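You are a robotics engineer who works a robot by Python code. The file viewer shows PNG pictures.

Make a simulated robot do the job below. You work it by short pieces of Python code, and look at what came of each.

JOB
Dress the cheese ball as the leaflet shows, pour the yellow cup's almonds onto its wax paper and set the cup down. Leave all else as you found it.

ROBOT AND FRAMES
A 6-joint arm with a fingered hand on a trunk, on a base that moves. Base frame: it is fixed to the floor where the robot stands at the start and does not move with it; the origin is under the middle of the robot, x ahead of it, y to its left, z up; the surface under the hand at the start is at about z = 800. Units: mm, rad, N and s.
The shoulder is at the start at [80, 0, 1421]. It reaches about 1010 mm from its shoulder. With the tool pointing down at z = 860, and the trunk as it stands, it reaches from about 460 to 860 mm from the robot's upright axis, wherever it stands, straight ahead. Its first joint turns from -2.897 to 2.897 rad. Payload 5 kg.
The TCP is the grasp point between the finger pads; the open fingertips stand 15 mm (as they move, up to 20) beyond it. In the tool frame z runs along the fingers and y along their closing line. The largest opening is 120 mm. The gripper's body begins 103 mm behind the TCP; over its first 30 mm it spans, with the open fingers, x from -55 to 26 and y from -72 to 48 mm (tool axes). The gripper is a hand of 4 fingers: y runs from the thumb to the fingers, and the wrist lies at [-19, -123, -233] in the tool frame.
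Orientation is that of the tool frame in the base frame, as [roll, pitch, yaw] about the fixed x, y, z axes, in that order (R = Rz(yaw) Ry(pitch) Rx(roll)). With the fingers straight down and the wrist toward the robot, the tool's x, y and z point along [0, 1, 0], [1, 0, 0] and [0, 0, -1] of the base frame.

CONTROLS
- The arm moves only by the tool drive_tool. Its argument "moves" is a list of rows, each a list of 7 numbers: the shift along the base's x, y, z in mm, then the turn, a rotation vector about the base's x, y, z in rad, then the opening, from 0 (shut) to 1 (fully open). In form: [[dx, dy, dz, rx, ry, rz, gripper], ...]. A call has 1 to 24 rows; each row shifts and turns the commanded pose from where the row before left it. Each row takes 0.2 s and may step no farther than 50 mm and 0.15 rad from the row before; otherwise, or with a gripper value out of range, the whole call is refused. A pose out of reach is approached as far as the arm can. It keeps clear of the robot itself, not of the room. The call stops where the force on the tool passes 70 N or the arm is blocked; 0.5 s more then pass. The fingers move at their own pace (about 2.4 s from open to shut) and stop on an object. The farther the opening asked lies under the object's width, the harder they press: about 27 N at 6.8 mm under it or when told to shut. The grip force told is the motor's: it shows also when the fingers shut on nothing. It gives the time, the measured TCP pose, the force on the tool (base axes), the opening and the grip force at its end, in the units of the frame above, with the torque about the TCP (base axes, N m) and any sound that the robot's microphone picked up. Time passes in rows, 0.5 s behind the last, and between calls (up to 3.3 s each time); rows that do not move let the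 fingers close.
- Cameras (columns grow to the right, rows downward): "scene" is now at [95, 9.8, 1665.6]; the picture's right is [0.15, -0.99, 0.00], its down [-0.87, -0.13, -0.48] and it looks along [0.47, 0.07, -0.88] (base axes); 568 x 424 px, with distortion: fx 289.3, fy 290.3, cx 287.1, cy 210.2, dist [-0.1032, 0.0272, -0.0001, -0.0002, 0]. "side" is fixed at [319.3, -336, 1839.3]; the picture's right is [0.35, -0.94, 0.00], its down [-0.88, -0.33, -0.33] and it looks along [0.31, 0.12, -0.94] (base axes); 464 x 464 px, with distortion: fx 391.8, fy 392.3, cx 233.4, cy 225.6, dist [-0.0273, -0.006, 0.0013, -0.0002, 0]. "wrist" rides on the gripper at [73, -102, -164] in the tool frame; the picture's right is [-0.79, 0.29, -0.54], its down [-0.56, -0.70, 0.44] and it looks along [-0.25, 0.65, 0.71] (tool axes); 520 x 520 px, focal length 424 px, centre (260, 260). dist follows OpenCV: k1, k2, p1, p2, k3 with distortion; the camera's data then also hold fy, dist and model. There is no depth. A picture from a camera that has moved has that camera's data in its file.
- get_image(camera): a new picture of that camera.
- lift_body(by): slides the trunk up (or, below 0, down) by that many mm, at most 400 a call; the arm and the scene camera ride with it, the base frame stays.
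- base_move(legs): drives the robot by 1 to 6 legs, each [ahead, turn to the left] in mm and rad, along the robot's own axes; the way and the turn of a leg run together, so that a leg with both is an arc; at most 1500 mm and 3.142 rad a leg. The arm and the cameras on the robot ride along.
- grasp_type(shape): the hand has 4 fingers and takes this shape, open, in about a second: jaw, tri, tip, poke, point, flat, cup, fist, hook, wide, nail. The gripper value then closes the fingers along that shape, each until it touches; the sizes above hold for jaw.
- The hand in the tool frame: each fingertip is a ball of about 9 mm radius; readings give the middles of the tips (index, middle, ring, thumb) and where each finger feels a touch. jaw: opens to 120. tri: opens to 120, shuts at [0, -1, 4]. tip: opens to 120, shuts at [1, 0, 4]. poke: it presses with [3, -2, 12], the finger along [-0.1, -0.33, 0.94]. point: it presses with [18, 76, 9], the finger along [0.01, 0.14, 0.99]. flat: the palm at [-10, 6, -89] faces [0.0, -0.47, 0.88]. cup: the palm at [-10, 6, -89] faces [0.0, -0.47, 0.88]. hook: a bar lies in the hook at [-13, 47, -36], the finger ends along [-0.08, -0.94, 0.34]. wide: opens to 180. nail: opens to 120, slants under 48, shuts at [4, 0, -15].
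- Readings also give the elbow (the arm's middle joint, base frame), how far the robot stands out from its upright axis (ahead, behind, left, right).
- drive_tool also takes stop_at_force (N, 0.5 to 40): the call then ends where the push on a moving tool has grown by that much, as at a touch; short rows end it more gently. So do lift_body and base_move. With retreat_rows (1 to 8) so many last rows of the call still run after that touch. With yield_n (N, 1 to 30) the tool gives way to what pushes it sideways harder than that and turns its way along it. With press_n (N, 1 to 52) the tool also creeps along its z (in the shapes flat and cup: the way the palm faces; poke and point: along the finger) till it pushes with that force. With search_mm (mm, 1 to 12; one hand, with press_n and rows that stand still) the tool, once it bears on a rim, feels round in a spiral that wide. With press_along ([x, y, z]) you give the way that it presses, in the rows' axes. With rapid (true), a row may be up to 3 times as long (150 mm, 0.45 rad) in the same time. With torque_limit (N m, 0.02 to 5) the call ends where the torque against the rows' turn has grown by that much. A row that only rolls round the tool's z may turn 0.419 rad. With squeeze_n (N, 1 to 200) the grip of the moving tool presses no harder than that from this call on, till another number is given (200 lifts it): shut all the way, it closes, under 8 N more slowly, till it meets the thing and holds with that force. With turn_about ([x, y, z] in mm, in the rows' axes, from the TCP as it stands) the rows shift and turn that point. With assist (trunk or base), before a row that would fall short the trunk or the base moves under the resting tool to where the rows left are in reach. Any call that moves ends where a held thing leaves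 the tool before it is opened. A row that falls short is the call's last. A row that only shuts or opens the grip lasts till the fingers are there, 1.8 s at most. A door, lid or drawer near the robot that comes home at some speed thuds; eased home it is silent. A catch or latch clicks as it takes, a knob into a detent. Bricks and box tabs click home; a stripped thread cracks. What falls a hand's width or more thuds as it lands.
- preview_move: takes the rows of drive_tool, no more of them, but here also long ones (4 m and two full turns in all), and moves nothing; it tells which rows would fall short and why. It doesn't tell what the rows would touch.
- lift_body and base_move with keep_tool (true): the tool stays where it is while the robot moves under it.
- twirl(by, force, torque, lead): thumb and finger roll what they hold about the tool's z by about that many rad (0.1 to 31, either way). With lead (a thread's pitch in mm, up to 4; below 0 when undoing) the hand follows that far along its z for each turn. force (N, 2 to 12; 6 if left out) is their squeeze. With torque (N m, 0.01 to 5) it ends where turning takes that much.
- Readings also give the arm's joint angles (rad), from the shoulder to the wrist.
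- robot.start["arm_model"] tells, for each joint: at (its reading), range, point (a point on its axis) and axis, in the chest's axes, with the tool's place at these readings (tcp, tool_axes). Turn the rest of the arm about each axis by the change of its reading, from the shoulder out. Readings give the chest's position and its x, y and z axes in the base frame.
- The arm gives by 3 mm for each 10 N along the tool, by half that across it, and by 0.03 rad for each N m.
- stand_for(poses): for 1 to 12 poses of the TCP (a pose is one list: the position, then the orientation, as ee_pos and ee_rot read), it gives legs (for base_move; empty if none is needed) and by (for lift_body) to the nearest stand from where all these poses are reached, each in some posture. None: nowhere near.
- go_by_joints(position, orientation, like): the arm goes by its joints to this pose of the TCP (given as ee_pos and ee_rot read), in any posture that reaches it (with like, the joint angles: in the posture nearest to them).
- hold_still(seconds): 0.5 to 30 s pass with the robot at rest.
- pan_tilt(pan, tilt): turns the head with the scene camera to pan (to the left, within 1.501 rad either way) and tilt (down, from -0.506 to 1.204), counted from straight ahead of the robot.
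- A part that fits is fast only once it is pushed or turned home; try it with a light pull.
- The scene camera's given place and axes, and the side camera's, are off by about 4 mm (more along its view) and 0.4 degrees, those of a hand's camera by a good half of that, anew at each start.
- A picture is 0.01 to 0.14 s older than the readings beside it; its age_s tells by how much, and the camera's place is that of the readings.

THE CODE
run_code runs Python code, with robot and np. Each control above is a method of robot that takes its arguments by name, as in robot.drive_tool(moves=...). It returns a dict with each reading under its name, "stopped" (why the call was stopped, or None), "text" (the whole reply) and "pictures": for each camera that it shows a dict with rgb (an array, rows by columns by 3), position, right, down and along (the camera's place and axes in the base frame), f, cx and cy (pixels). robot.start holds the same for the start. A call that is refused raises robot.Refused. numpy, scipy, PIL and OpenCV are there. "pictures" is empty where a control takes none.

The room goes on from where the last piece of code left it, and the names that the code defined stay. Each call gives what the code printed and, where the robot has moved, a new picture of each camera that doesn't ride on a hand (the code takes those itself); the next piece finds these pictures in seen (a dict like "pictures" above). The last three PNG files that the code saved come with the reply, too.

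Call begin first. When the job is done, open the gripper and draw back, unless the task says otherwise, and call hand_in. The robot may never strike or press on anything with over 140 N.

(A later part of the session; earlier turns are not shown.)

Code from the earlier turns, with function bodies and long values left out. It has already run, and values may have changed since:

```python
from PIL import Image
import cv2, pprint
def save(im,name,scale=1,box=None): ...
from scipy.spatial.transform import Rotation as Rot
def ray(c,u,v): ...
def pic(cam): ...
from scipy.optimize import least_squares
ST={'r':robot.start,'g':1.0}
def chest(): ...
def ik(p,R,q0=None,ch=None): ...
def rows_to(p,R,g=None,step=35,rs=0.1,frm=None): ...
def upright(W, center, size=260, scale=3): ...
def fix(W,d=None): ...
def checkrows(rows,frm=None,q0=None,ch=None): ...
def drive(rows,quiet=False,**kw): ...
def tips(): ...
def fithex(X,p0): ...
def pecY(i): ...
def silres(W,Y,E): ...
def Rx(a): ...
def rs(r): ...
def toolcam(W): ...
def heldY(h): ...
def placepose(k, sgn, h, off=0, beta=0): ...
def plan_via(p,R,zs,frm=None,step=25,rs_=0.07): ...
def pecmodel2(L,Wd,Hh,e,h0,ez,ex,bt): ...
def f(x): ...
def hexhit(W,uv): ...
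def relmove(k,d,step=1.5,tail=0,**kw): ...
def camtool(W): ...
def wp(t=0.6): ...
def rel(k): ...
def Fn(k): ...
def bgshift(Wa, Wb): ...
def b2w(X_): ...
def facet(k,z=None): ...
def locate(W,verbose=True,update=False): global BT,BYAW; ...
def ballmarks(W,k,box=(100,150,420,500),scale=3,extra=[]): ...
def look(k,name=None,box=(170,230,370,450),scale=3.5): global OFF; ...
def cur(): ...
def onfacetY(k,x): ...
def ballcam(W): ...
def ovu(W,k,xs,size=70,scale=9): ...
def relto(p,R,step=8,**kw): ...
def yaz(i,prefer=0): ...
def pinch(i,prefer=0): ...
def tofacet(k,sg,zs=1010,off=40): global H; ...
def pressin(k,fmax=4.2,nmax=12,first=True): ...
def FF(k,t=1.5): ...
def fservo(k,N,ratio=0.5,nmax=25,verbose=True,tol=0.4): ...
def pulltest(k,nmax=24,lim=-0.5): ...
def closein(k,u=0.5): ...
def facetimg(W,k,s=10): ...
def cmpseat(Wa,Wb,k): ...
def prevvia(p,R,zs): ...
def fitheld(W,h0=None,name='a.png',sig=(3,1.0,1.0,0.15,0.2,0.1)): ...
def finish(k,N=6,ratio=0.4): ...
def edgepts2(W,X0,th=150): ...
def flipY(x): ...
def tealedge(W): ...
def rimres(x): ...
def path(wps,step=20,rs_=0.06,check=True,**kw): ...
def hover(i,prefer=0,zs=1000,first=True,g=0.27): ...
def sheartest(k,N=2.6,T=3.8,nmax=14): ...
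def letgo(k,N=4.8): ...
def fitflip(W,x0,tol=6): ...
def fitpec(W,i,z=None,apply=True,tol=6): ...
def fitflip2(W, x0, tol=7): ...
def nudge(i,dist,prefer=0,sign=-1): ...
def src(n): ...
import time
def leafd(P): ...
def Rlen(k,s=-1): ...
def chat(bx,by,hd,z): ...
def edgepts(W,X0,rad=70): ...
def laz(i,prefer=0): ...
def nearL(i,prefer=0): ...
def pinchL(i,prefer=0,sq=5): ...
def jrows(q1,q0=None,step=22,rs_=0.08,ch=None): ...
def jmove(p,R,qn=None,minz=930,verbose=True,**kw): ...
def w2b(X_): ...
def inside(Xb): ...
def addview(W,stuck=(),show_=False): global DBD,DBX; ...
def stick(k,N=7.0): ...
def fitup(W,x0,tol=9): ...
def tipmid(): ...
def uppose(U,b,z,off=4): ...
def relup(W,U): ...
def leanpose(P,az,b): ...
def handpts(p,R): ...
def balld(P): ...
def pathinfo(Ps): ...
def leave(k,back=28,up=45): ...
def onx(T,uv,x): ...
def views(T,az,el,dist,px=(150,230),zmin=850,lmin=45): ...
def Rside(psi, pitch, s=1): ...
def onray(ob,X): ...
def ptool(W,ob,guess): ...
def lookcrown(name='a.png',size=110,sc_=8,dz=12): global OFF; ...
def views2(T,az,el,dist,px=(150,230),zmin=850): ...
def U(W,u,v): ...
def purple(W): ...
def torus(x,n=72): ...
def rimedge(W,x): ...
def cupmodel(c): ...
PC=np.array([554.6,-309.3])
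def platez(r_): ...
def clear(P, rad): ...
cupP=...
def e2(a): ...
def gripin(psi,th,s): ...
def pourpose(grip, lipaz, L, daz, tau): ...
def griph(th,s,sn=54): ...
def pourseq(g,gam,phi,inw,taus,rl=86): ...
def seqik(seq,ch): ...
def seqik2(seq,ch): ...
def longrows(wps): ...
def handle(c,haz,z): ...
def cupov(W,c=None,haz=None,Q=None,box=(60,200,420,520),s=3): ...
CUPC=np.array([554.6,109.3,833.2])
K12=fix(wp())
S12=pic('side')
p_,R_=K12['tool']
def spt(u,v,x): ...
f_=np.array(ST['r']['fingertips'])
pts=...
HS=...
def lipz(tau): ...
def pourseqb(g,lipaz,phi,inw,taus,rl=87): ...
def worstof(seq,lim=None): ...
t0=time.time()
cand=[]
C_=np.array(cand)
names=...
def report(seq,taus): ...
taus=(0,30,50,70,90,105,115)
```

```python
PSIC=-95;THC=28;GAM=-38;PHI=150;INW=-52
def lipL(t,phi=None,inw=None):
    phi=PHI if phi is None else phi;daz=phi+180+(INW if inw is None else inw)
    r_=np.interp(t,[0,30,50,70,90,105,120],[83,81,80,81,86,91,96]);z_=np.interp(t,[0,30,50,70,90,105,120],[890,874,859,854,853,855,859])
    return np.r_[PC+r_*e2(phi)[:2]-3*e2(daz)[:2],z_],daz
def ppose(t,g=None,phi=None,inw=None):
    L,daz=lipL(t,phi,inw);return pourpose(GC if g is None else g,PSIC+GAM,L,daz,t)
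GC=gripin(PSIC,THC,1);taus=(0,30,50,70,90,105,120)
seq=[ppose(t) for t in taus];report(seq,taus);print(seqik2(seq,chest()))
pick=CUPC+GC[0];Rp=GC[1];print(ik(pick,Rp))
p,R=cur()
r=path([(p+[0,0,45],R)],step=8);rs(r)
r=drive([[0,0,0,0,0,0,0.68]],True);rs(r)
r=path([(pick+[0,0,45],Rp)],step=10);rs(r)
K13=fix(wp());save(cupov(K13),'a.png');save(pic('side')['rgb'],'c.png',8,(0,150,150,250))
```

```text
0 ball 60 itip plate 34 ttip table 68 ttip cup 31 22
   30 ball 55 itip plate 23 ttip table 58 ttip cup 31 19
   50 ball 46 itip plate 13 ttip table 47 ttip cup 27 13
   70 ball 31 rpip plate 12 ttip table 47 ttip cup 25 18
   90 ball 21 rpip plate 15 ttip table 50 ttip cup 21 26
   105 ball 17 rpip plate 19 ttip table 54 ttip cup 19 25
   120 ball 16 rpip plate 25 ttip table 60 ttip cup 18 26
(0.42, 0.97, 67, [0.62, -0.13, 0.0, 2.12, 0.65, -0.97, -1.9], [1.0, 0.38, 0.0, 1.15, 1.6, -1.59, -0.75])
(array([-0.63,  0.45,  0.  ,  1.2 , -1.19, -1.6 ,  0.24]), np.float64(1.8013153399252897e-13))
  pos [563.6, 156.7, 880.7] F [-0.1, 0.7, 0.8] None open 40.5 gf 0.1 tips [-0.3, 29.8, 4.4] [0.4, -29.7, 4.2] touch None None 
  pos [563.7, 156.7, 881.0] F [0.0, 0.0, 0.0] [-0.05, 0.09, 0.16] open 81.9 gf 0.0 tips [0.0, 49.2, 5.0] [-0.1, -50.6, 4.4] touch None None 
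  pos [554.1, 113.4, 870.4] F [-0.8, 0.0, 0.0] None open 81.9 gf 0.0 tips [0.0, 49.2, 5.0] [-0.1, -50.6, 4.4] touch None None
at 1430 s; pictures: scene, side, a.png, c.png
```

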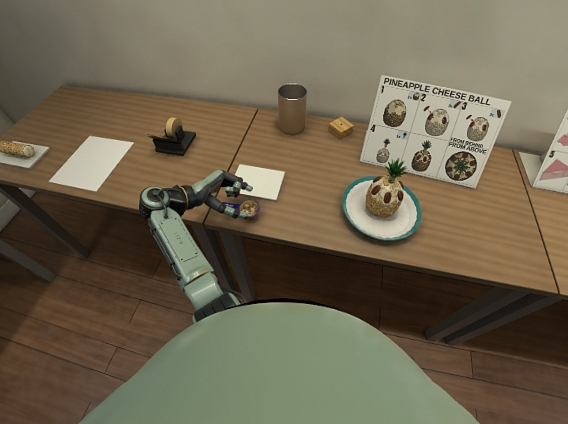

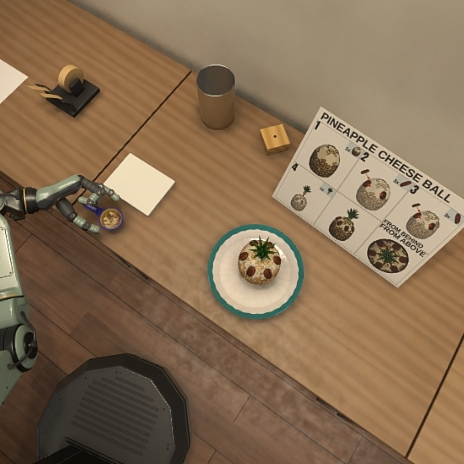

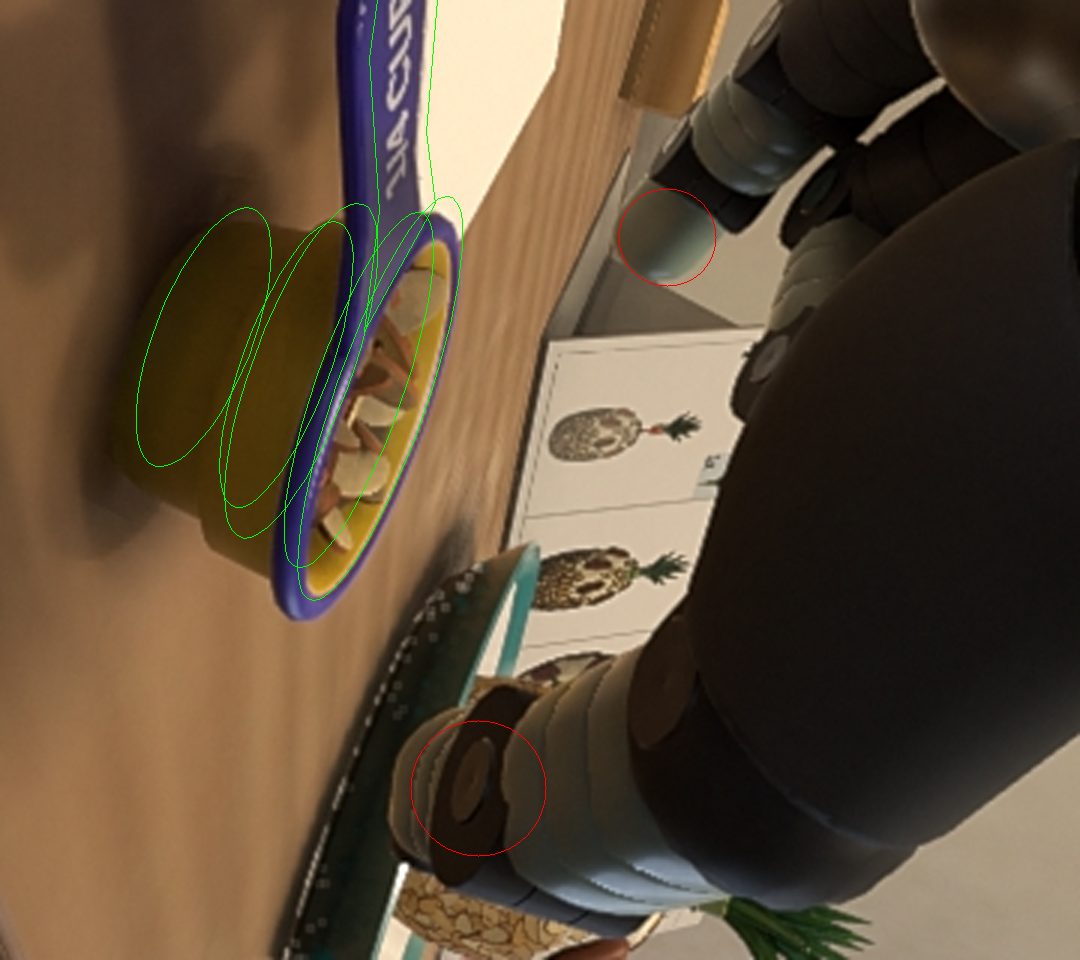

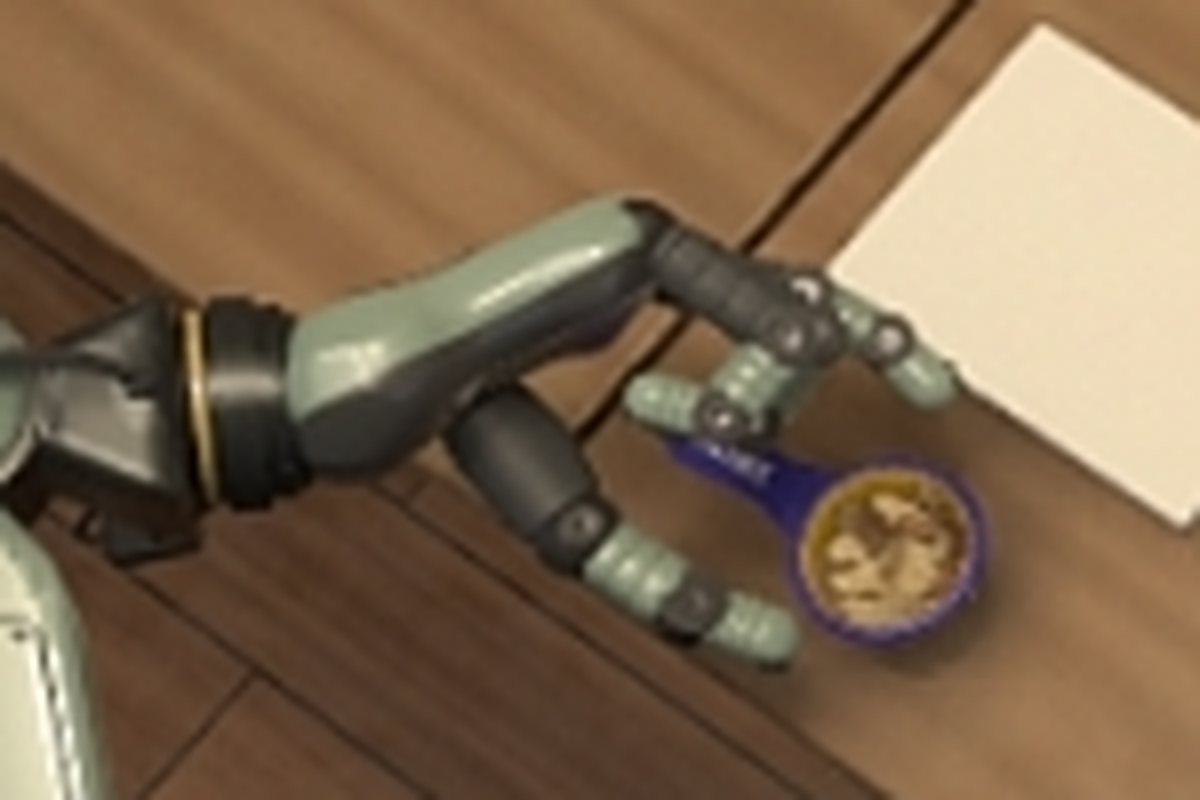

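```python
def fitrim(W,c0,sz=0.8):
    x=np.r_[c0,31.52,1.74]
    m=cv2.morphologyEx(purple(W),cv2.MORPH_CLOSE,np.ones((3,3),np.uint8));c=np.vstack([c_[:,0] for c_ in cv2.findContours(m,cv2.RETR_EXTERNAL,cv2.CHAIN_APPROX_NONE)[0] if len(c_)>40]).astype(float)
    for tol in (10,5,2.5,1.5):
        E=c[np.abs(silres(W,torus(x),c))<tol]
        x[:3]=least_squares(lambda y:np.r_[silres(W,torus(np.r_[y,x[3:]]),E)+0.3,(y[2]-c0[2])/sz*3,(y[:2]-c0[:2])/3],x[:3],loss='soft_l1',f_scale=0.5).x
    print('rim',x[:3],len(E));return x[:3]
c1=fitrim(K13,CUPC);save(cupov(K13,c1),'a.png')
```

```text
rim [552.16 106.22 831.64] 161
at 1430 s; pictures: a.png
```

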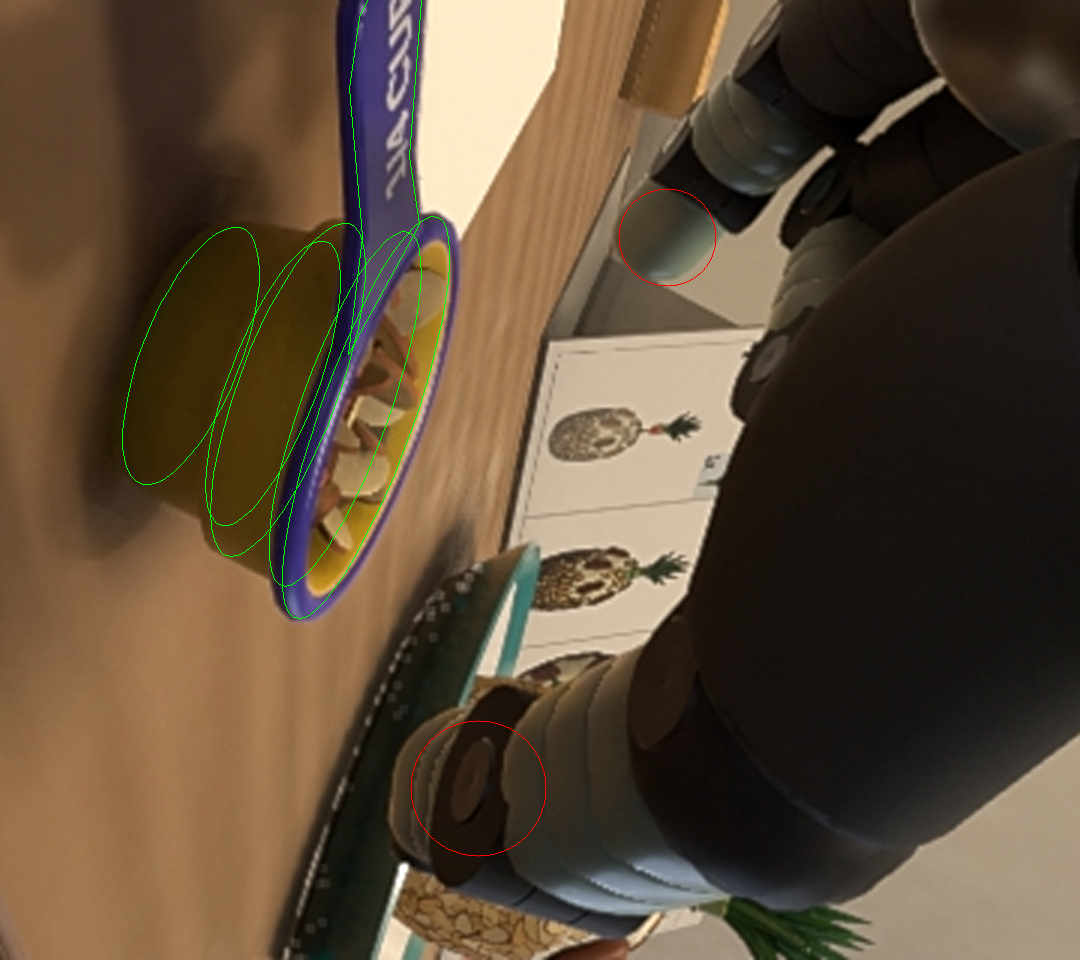

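```python
r=relto(c1+GC[0]+[0,0,20],Rp,step=6,stop_at_force=2);rs(r)
K14=fix(wp());c2=fitrim(K14,c1,sz=1.5)
r=relto(c2+GC[0]+[0,0,0.8],Rp,step=3,stop_at_force=1.8);rs(r)
K15=fix(wp());rs(ST['r']);save(cupov(K15,c2),'a.png');save(upright(K15,c2,130,7.5),'b.png');save(pic('side')['rgb'],'c.png',8,(30,160,150,250))
p_,R_=K15['tool'];print(p_+R_@tipmid()-c2)
```

```text
pos [554.7, 109.7, 844.6] F [-0.1, -0.2, 0.2] None open 81.9 gf 0.1 tips [0.0, 49.2, 5.0] [-0.1, -50.6, 4.4] touch None None 
rim [546.3  130.68 837.18] 143
  pos [546.0, 135.2, 828.3] F [0.2, -0.2, -0.2] None open 81.9 gf 0.0 tips [0.0, 49.2, 5.0] [-0.1, -50.6, 4.4] touch None None 
  pos [546.1, 134.9, 828.3] F [-1.0, 0.4, 0.4] [-0.24, 0.33, -0.06] open 81.9 gf 0.0 tips [0.0, 49.2, 5.0] [-0.1, -50.6, 4.4] touch None None 
[-1.49 -0.9  -9.31]
at 1435 s; pictures: scene, side, a.png, b.png, c.png
```

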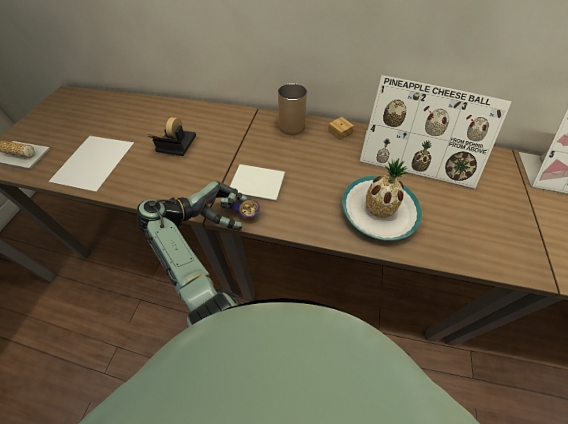

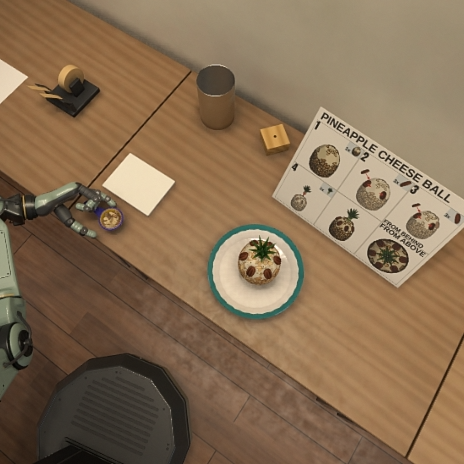

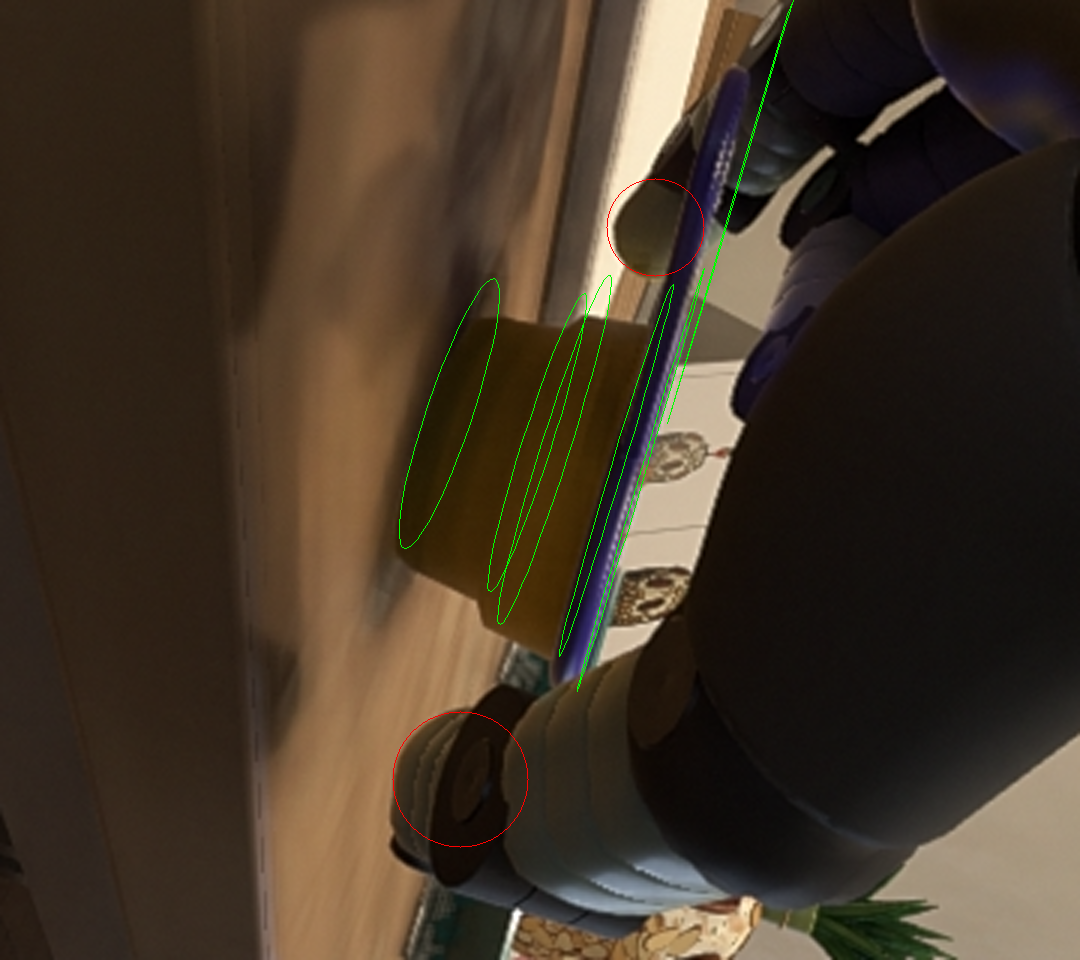

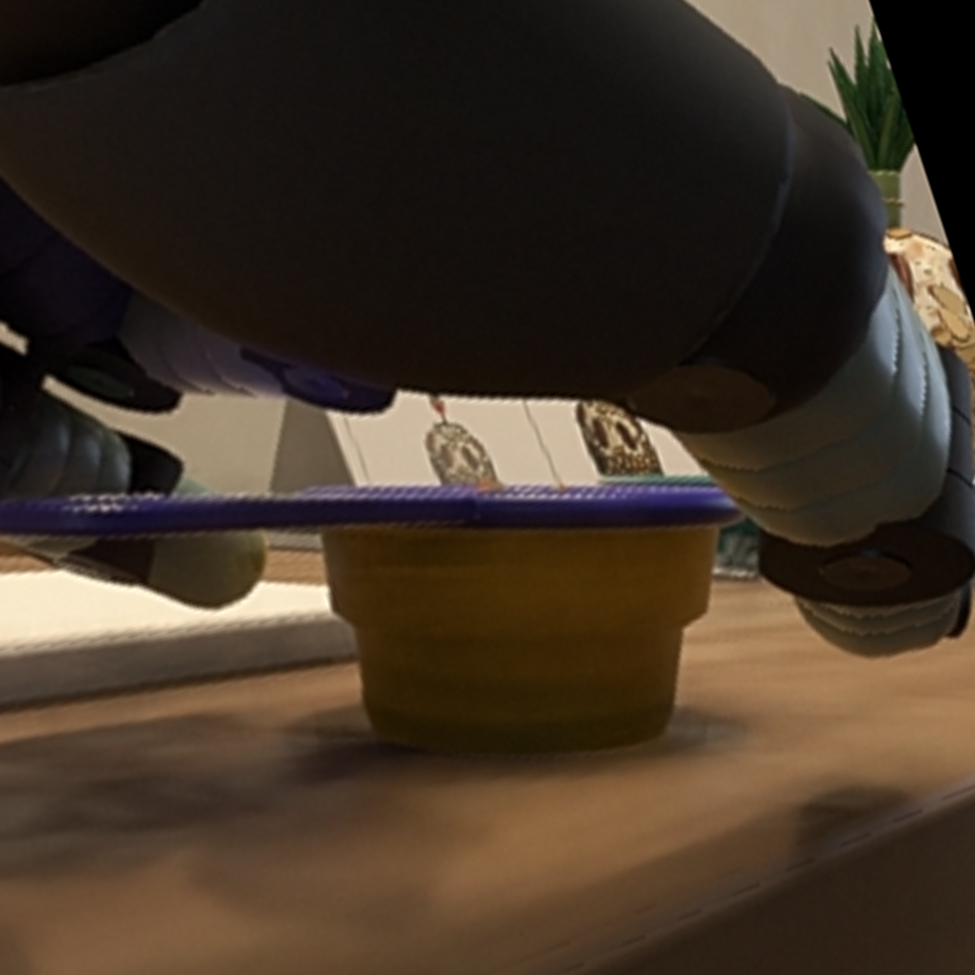

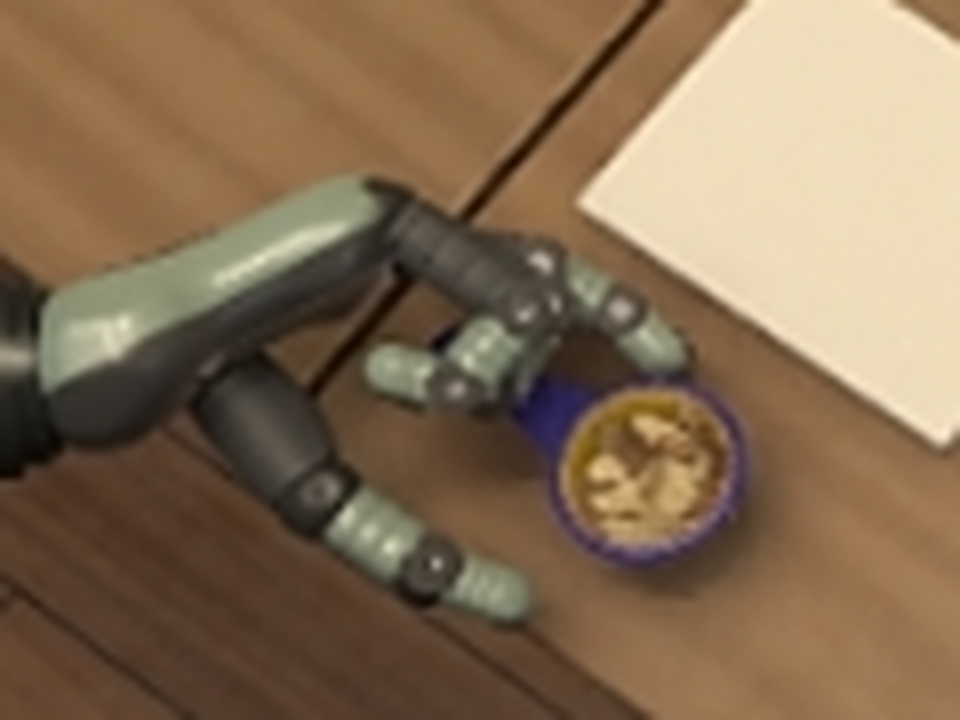

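```python
c3=np.array([553.0,107.2,832.8])
p_,R_=K15['tool'];tg=c3+GC[0]+[0,0,0.8];d=tg-p_;print(d)
rows=[[float(d[0]+2)/3,0,0,0,0,0,ST['g']]]*3+[[-2/8,float(d[1])/8,float(d[2])/8,0,0,0,ST['g']]]*8
r=drive(rows,True,stop_at_force=1.8);rs(r)
K15=fix(wp());rs(ST['r']);save(cupov(K15,c3),'a.png');save(upright(K15,c3,130,7.5),'b.png');save(pic('side')['rgb'],'c.png',8,(30,160,150,250))
p_,R_=K15['tool'];print(p_+R_@tipmid()-c3)
```

```text
[  7.42 -23.4   -5.11]
  pos [553.2, 111.3, 823.8] F [0.6, 0.1, -0.9] None open 81.9 gf 0.0 tips [0.0, 49.2, 5.0] [-0.1, -50.6, 4.4] touch None None 
  pos [553.2, 111.7, 823.8] F [0.1, 0.0, 0.2] [-0.25, 0.0, -0.03] open 81.9 gf 0.0 tips [0.0, 49.2, 5.0] [-0.1, -50.6, 4.4] touch None None 
[  0.4   -0.77 -12.41]
at 1438 s; pictures: scene, side, a.png, b.png, c.png
```

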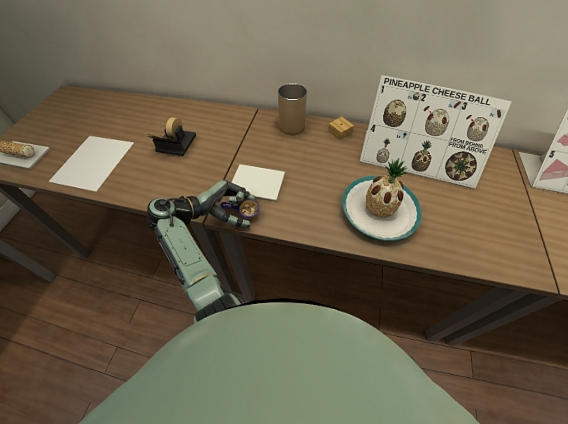

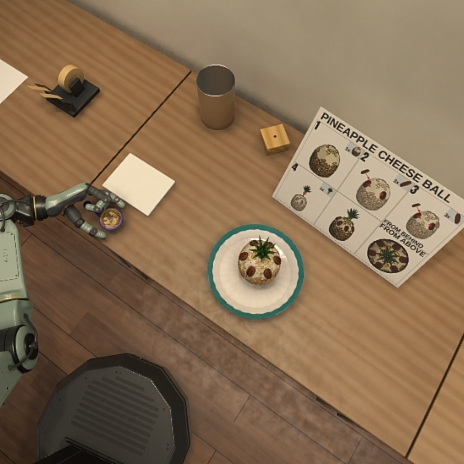

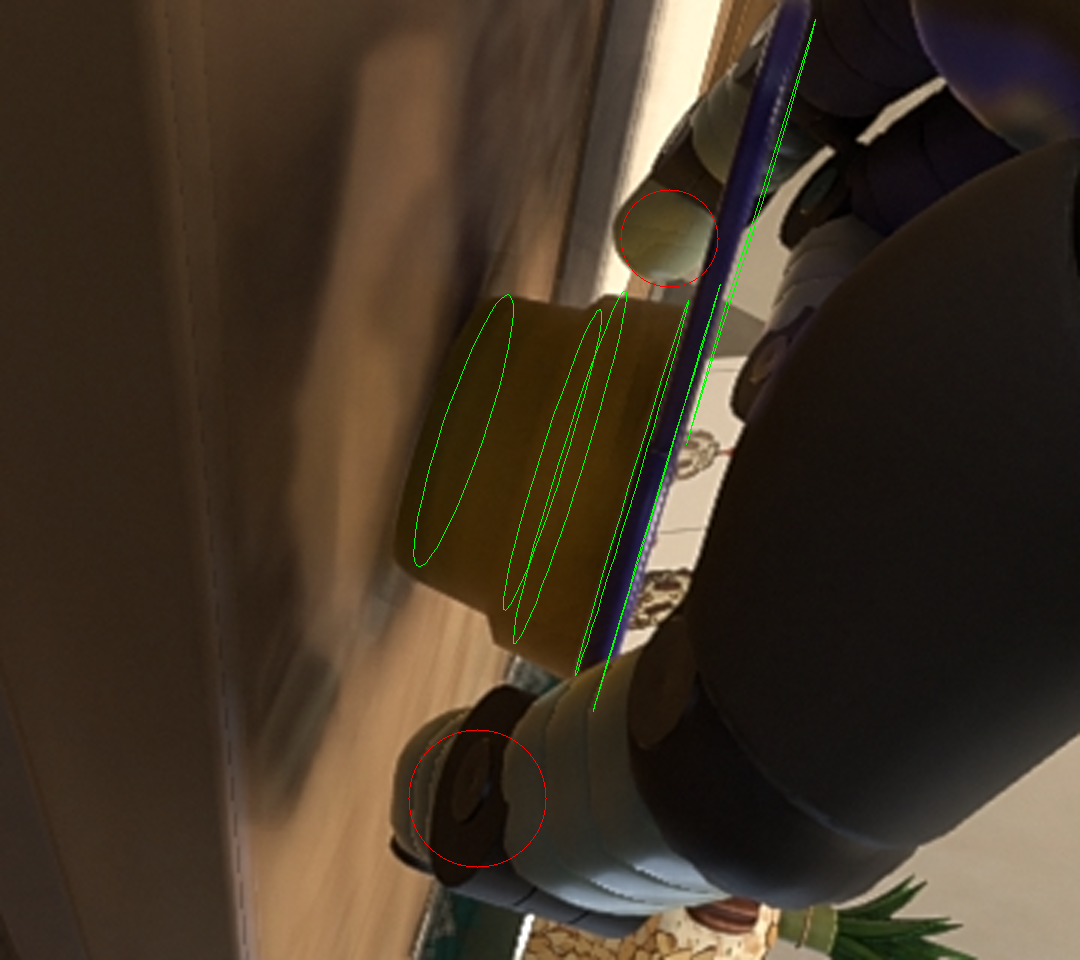

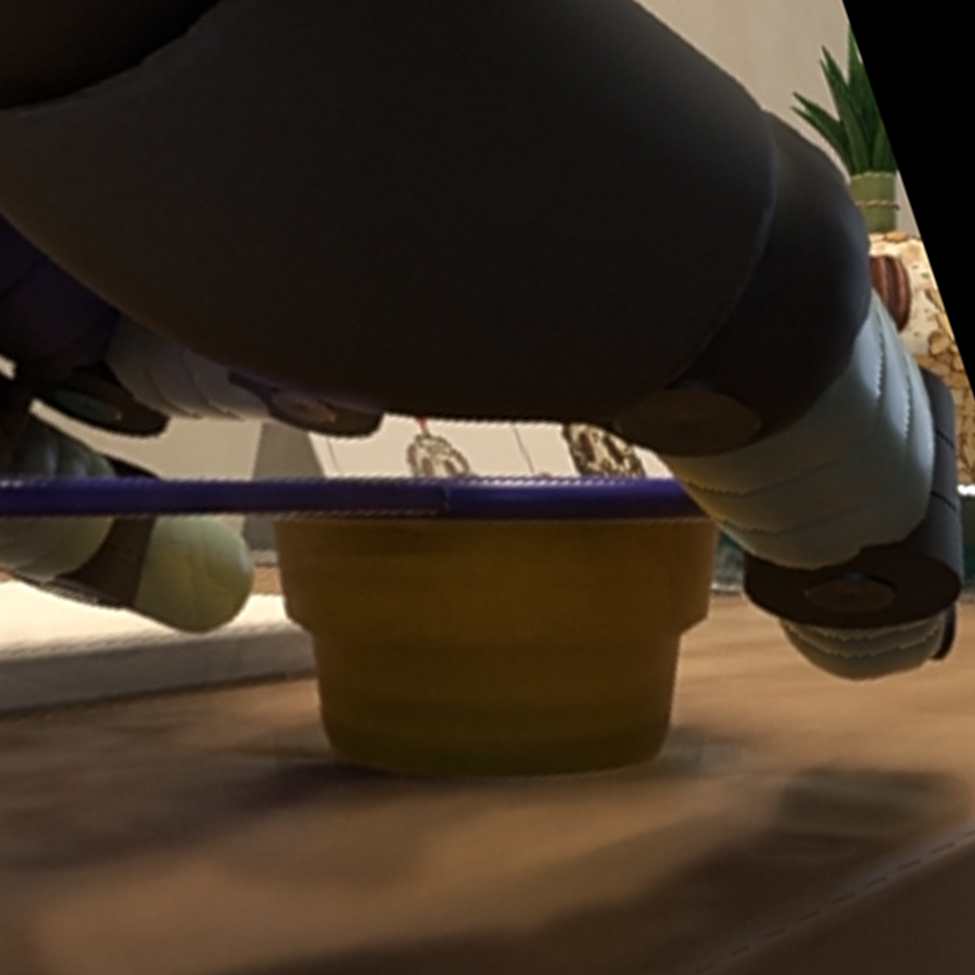

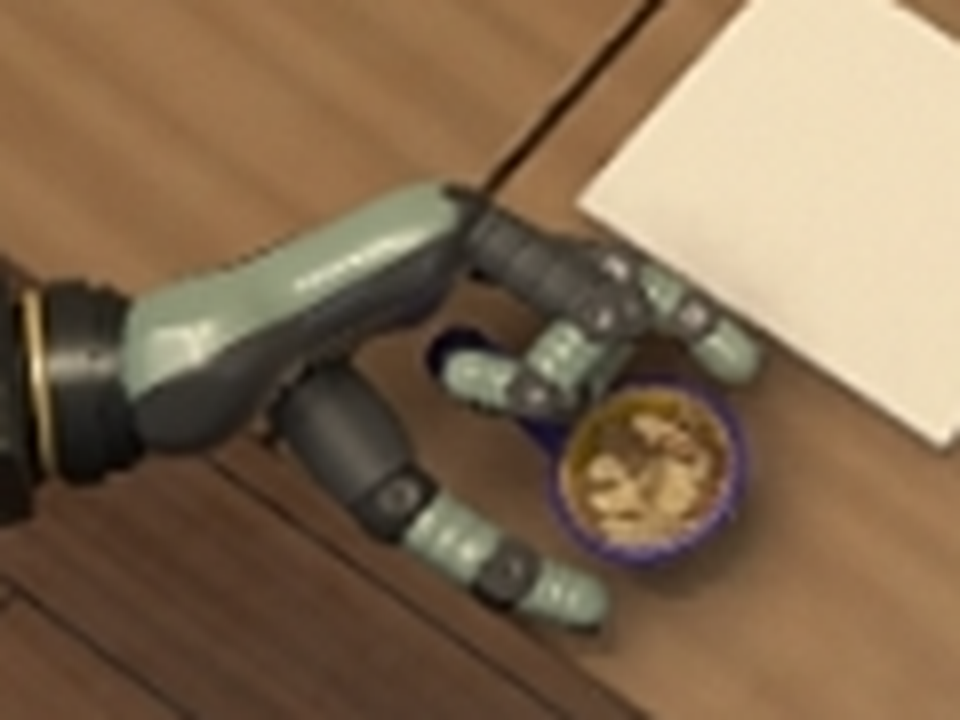

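```python
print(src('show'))
print(cur()[0], tips())
r=drive([[0,0,0.7,0,0,0,ST['g']]])
r=drive([[0,0,0,0,0,0,0.55]],squeeze_n=5)
r=drive([[0,0,0,0,0,0,0.0]]+[[0,0,0,0,0,0,0.0]]*4,squeeze_n=5)
print(r['text'])
W=wp(1.0); print(ST['r']['text'])
save(W,'w.png',2)
print(tips())
```

```text
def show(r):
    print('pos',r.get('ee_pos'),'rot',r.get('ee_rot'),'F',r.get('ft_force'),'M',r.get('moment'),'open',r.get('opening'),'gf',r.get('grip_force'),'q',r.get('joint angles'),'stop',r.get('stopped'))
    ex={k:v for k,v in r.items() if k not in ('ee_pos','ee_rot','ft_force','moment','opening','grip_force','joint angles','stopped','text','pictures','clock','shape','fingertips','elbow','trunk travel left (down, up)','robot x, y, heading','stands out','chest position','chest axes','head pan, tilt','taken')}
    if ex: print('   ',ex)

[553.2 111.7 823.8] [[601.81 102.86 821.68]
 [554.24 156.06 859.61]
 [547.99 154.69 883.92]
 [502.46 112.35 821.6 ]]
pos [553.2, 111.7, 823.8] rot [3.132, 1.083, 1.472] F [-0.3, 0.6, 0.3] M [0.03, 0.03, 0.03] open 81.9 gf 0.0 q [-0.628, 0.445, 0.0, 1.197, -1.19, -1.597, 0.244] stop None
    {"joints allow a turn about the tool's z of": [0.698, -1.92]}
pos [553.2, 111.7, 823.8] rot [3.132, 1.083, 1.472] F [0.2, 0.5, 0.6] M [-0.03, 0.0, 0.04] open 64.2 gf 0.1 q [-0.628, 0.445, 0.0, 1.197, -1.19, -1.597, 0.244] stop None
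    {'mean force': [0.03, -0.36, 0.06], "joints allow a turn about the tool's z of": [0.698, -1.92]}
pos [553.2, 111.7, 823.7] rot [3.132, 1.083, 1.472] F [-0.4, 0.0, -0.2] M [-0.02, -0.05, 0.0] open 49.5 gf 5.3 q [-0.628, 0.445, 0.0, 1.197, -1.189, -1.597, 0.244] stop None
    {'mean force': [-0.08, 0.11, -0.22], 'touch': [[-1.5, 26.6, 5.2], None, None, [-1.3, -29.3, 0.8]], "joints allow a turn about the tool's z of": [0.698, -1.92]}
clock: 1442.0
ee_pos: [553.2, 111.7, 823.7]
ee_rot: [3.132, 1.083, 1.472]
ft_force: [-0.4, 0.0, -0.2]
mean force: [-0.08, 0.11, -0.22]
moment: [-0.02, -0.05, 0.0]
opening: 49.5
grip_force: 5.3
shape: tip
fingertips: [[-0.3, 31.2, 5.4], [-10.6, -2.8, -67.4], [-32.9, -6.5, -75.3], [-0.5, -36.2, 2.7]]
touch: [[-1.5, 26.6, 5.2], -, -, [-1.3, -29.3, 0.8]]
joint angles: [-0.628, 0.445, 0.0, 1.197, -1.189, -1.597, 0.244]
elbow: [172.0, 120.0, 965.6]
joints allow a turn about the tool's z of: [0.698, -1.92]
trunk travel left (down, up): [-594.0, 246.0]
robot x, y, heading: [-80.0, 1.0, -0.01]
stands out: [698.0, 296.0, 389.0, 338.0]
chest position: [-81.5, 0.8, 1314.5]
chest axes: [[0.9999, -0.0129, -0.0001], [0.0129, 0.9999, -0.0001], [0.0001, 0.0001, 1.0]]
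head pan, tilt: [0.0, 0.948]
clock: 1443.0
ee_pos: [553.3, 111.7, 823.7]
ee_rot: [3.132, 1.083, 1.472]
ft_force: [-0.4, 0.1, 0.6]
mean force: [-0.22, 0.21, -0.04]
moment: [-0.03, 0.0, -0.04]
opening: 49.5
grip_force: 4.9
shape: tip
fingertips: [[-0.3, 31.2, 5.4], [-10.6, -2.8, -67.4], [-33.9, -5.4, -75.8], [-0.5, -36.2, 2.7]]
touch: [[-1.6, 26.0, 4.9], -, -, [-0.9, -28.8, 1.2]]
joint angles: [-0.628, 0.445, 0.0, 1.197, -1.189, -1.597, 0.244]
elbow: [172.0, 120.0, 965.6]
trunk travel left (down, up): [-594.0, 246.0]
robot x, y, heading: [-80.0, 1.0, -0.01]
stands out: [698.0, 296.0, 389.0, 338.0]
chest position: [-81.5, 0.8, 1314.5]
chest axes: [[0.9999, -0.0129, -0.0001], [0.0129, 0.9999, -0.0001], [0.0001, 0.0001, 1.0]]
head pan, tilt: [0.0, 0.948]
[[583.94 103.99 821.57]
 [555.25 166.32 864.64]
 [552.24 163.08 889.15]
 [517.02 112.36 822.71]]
at 1443 s; pictures: scene, side, w.png
```

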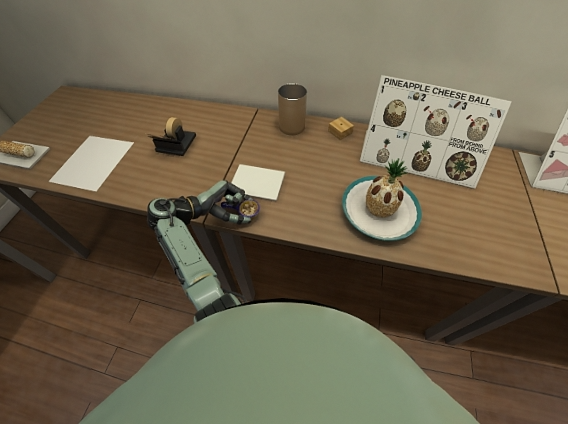

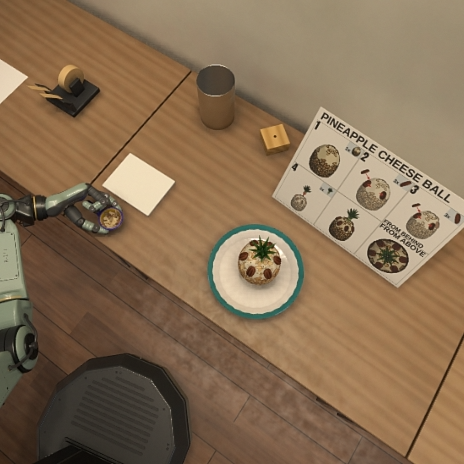

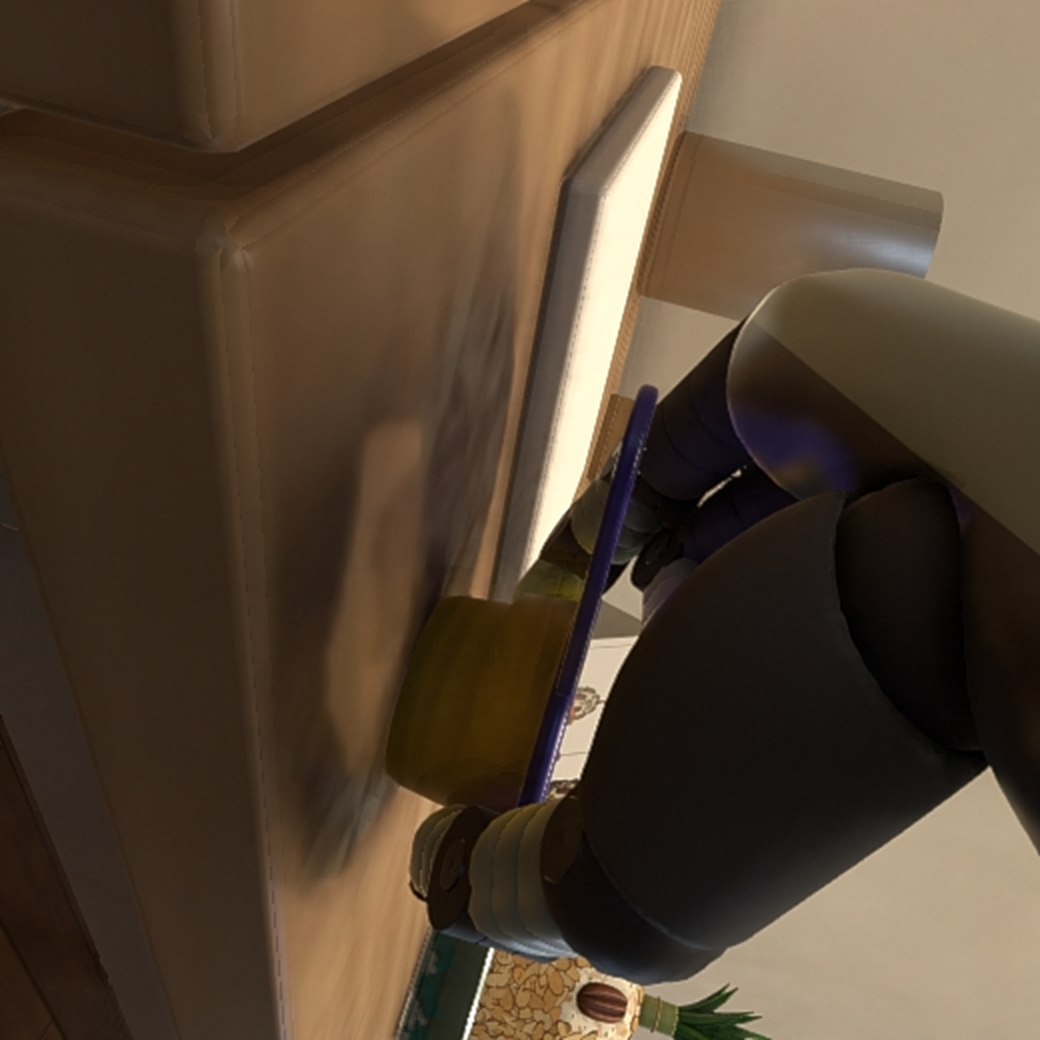

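```python
W0=W
r=drive([[0,0,0,0,0,0,0.0]]*5,squeeze_n=12)
W1=wp(1.0); print(ST['r']['touch'],ST['r']['fingertips'],ST['r']['mean force'])
r=drive([[0,0,2,0,0,0,0.0]]*4)
W2=wp(1.5); print(ST['r']['touch'],ST['r']['fingertips'],ST['r']['mean force'])
W3=wp(5); print(ST['r']['touch'],ST['r']['fingertips'],ST['r']['mean force'])
box=(160,160,380,490)
im=np.hstack([np.array(Image.fromarray(w_['rgb']).crop(box).resize((440,660),Image.LANCZOS)) for w_ in (W0,W1,W2,W3)])
Image.fromarray(im).save('w.png')
```

```text
pos [553.3, 111.7, 823.7] rot [3.132, 1.083, 1.472] F [0.5, 0.6, -0.1] M [-0.01, 0.0, -0.01] open 47.1 gf 11.6 q [-0.628, 0.445, 0.0, 1.197, -1.19, -1.597, 0.244] stop None
    {'mean force': [0.12, -0.1, -0.02], 'touch': [[-1.2, 26.0, 5.2], None, None, [-1.3, -27.8, 2.1]], "joints allow a turn about the tool's z of": [0.698, -1.92]}
[[-1.0, 25.7, 5.4], None, None, [-0.9, -28.1, 2.0]] [[-0.3, 31.2, 5.4], [-11.4, -2.7, -68.8], [-33.1, -5.0, -76.3], [-0.4, -35.4, 4.1]] [-0.26, -0.11, 0.07]
pos [554.2, 111.5, 831.4] rot [3.132, 1.083, 1.472] F [1.1, -1.0, 0.4] M [0.01, 0.05, -0.01] open 47.1 gf 12.1 q [-0.628, 0.445, 0.0, 1.22, -1.19, -1.604, 0.223] stop None
    {'touch': [[-0.9, 26.9, 5.2], None, None, [-1.4, -28.3, 2.0]], "joints allow a turn about the tool's z of": [0.698, -1.92]}
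[[-1.1, 26.0, 5.5], None, None, [-1.4, -28.0, 1.8]] [[-0.3, 31.2, 5.4], [-11.4, -2.7, -68.8], [-33.1, -5.0, -76.3], [-0.4, -35.4, 4.1]] [-0.14, -0.03, -0.49]
[[-1.2, 26.0, 4.5], None, None, [-1.3, -28.1, 2.2]] [[-0.3, 31.2, 5.4], [-11.4, -2.7, -68.8], [-33.1, -5.0, -76.3], [-0.4, -35.4, 4.1]] [-0.07, -0.13, -0.43]
at 1454 s; pictures: scene, side, w.png
```

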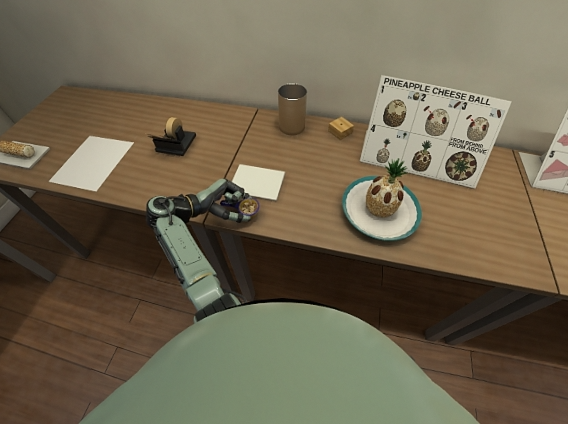

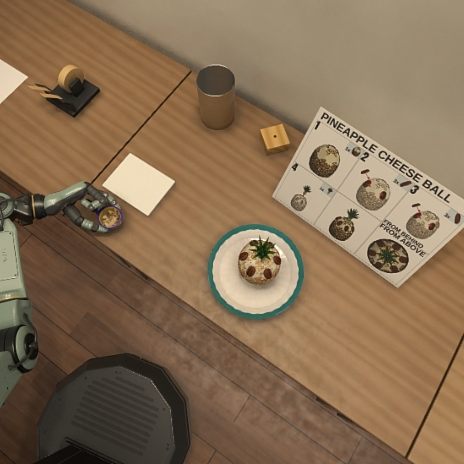

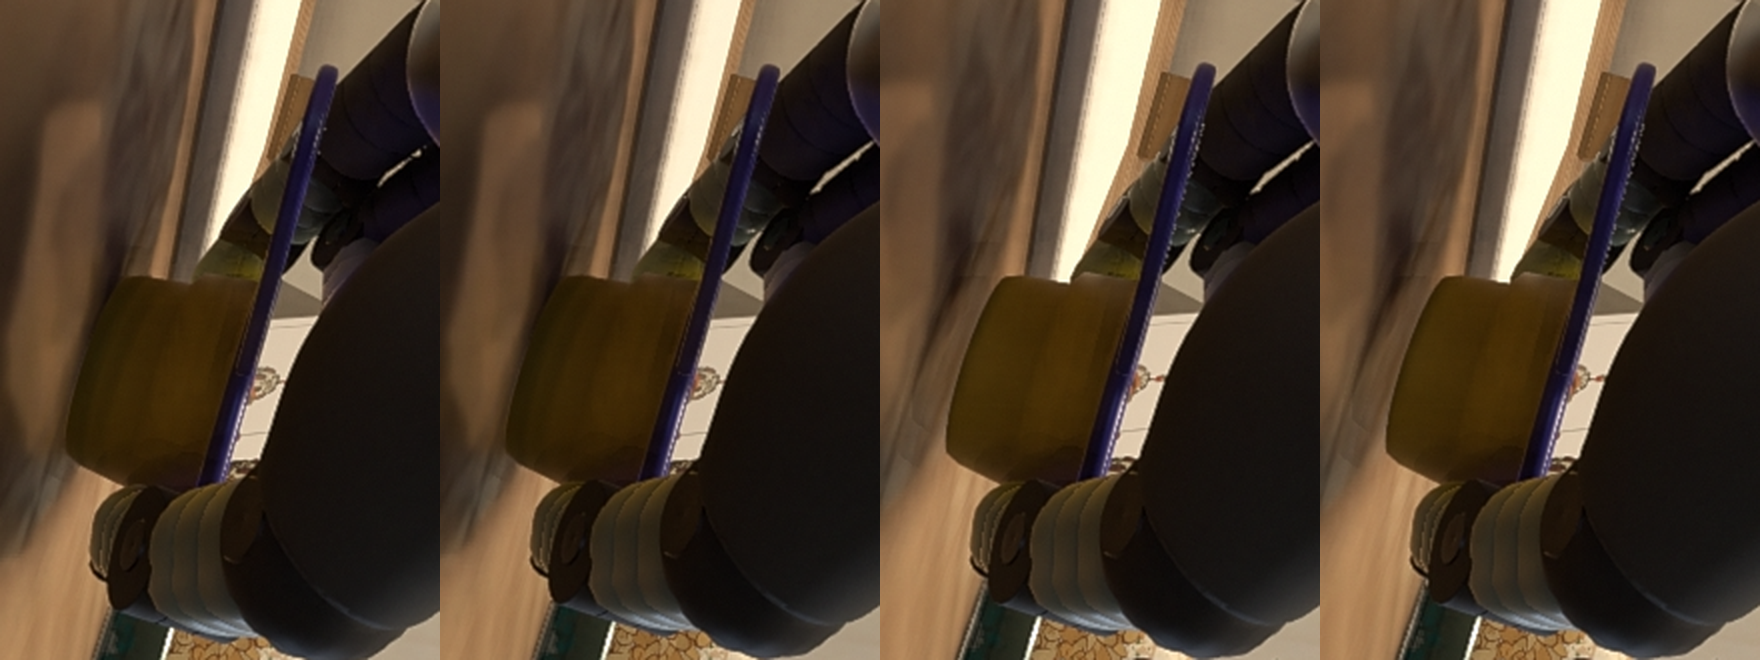

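```python
p,R=cur()
PG=np.array([553.3,111.7,823.7]); RG=R.copy()
GC0=GC
GC=(PG-np.array([551.8,107.3,832.8]),R.copy())
print(GC0[0],GC[0],np.degrees(np.linalg.norm(Rot.from_matrix(GC0[1]@GC[1].T).as_rotvec())))
taus=[0,15,30,40,50,60,70,80,90,100,110,120]
seq=[ppose(t) for t in taus]
report(seq,taus)
for t,s_ in zip(taus,seq): print(t,s_[0].round(1),s_[2].round(1),lipL(t)[0].round(1),lipL(t)[1], 'z',s_[1][:,2].round(2))
P0=seq[0]
psi0=np.degrees(np.arctan2(P0[1][1,2],P0[1][0,2]));print('psi0',psi0)
wps=[(p+[0,0,90],R),((540,40,960),Rside(-75,28)),((500,-90,950),Rside(-55,28)),((480,-200,930),Rside(psi0,28)),(P0[0]+[0,0,30],P0[1]),(P0[0],P0[1])]
frm=cur();rows=[]
for a,b in wps:
    rows+=rows_to(np.array(a,float),b,step=20,rs=0.06,frm=frm);frm=(np.array(a,float),b)
print(checkrows(rows),len(rows))
rr=robot.preview_move(moves=longrows(wps+[(s_[0],s_[1]) for s_ in seq[1:]]));print(rr['text'])
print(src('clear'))
```

```text
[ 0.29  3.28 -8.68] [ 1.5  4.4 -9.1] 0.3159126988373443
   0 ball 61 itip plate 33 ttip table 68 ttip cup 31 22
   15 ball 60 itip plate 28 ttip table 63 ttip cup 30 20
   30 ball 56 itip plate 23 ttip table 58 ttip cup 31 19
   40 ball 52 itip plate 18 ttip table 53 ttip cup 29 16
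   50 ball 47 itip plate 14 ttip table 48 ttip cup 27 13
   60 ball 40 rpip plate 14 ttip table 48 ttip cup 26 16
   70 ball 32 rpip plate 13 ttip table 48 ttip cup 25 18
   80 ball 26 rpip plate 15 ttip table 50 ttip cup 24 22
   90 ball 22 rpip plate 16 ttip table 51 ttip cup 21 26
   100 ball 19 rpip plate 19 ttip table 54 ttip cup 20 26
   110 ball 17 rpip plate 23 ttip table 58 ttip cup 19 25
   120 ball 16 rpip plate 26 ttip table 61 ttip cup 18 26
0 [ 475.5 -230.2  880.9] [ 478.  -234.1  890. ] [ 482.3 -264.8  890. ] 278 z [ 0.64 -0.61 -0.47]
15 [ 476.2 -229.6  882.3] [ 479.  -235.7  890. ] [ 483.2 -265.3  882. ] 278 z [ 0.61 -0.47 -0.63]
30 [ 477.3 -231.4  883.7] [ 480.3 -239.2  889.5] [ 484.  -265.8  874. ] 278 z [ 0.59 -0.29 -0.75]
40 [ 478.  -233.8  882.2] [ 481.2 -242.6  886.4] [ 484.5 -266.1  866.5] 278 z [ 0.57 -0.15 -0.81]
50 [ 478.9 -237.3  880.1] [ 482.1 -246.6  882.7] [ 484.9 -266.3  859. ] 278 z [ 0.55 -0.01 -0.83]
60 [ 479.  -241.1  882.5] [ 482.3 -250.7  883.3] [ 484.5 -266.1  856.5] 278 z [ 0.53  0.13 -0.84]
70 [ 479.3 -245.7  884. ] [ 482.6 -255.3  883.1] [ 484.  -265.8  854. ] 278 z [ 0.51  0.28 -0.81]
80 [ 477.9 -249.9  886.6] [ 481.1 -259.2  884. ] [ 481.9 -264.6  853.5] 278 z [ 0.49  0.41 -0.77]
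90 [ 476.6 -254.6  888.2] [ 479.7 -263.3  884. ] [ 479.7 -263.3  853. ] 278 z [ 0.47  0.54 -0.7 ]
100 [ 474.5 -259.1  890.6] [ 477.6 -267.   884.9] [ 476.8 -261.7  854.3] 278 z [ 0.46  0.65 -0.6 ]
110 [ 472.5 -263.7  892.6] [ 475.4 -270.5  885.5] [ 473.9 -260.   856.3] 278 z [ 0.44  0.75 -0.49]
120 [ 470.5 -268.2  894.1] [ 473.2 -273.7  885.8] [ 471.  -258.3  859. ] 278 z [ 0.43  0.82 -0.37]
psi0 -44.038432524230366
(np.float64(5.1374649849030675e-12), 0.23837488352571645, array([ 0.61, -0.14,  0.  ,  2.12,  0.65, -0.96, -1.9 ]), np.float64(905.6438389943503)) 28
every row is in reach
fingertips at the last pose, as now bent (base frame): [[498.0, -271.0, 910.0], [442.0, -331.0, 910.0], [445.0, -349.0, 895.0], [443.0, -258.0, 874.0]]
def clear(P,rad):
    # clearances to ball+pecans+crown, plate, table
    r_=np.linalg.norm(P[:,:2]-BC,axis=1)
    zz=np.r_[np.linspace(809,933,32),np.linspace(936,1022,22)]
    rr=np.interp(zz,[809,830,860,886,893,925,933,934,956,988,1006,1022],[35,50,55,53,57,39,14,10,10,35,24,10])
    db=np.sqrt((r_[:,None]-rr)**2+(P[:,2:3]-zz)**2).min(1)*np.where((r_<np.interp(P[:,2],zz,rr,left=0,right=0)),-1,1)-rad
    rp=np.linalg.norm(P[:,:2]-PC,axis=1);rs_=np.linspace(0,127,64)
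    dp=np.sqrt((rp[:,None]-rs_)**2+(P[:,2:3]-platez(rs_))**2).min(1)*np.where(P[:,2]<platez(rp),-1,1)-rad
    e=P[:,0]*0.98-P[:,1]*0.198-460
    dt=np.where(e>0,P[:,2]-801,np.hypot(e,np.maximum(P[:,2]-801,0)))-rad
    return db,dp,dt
at 1454 s; pictures: scene, side
```

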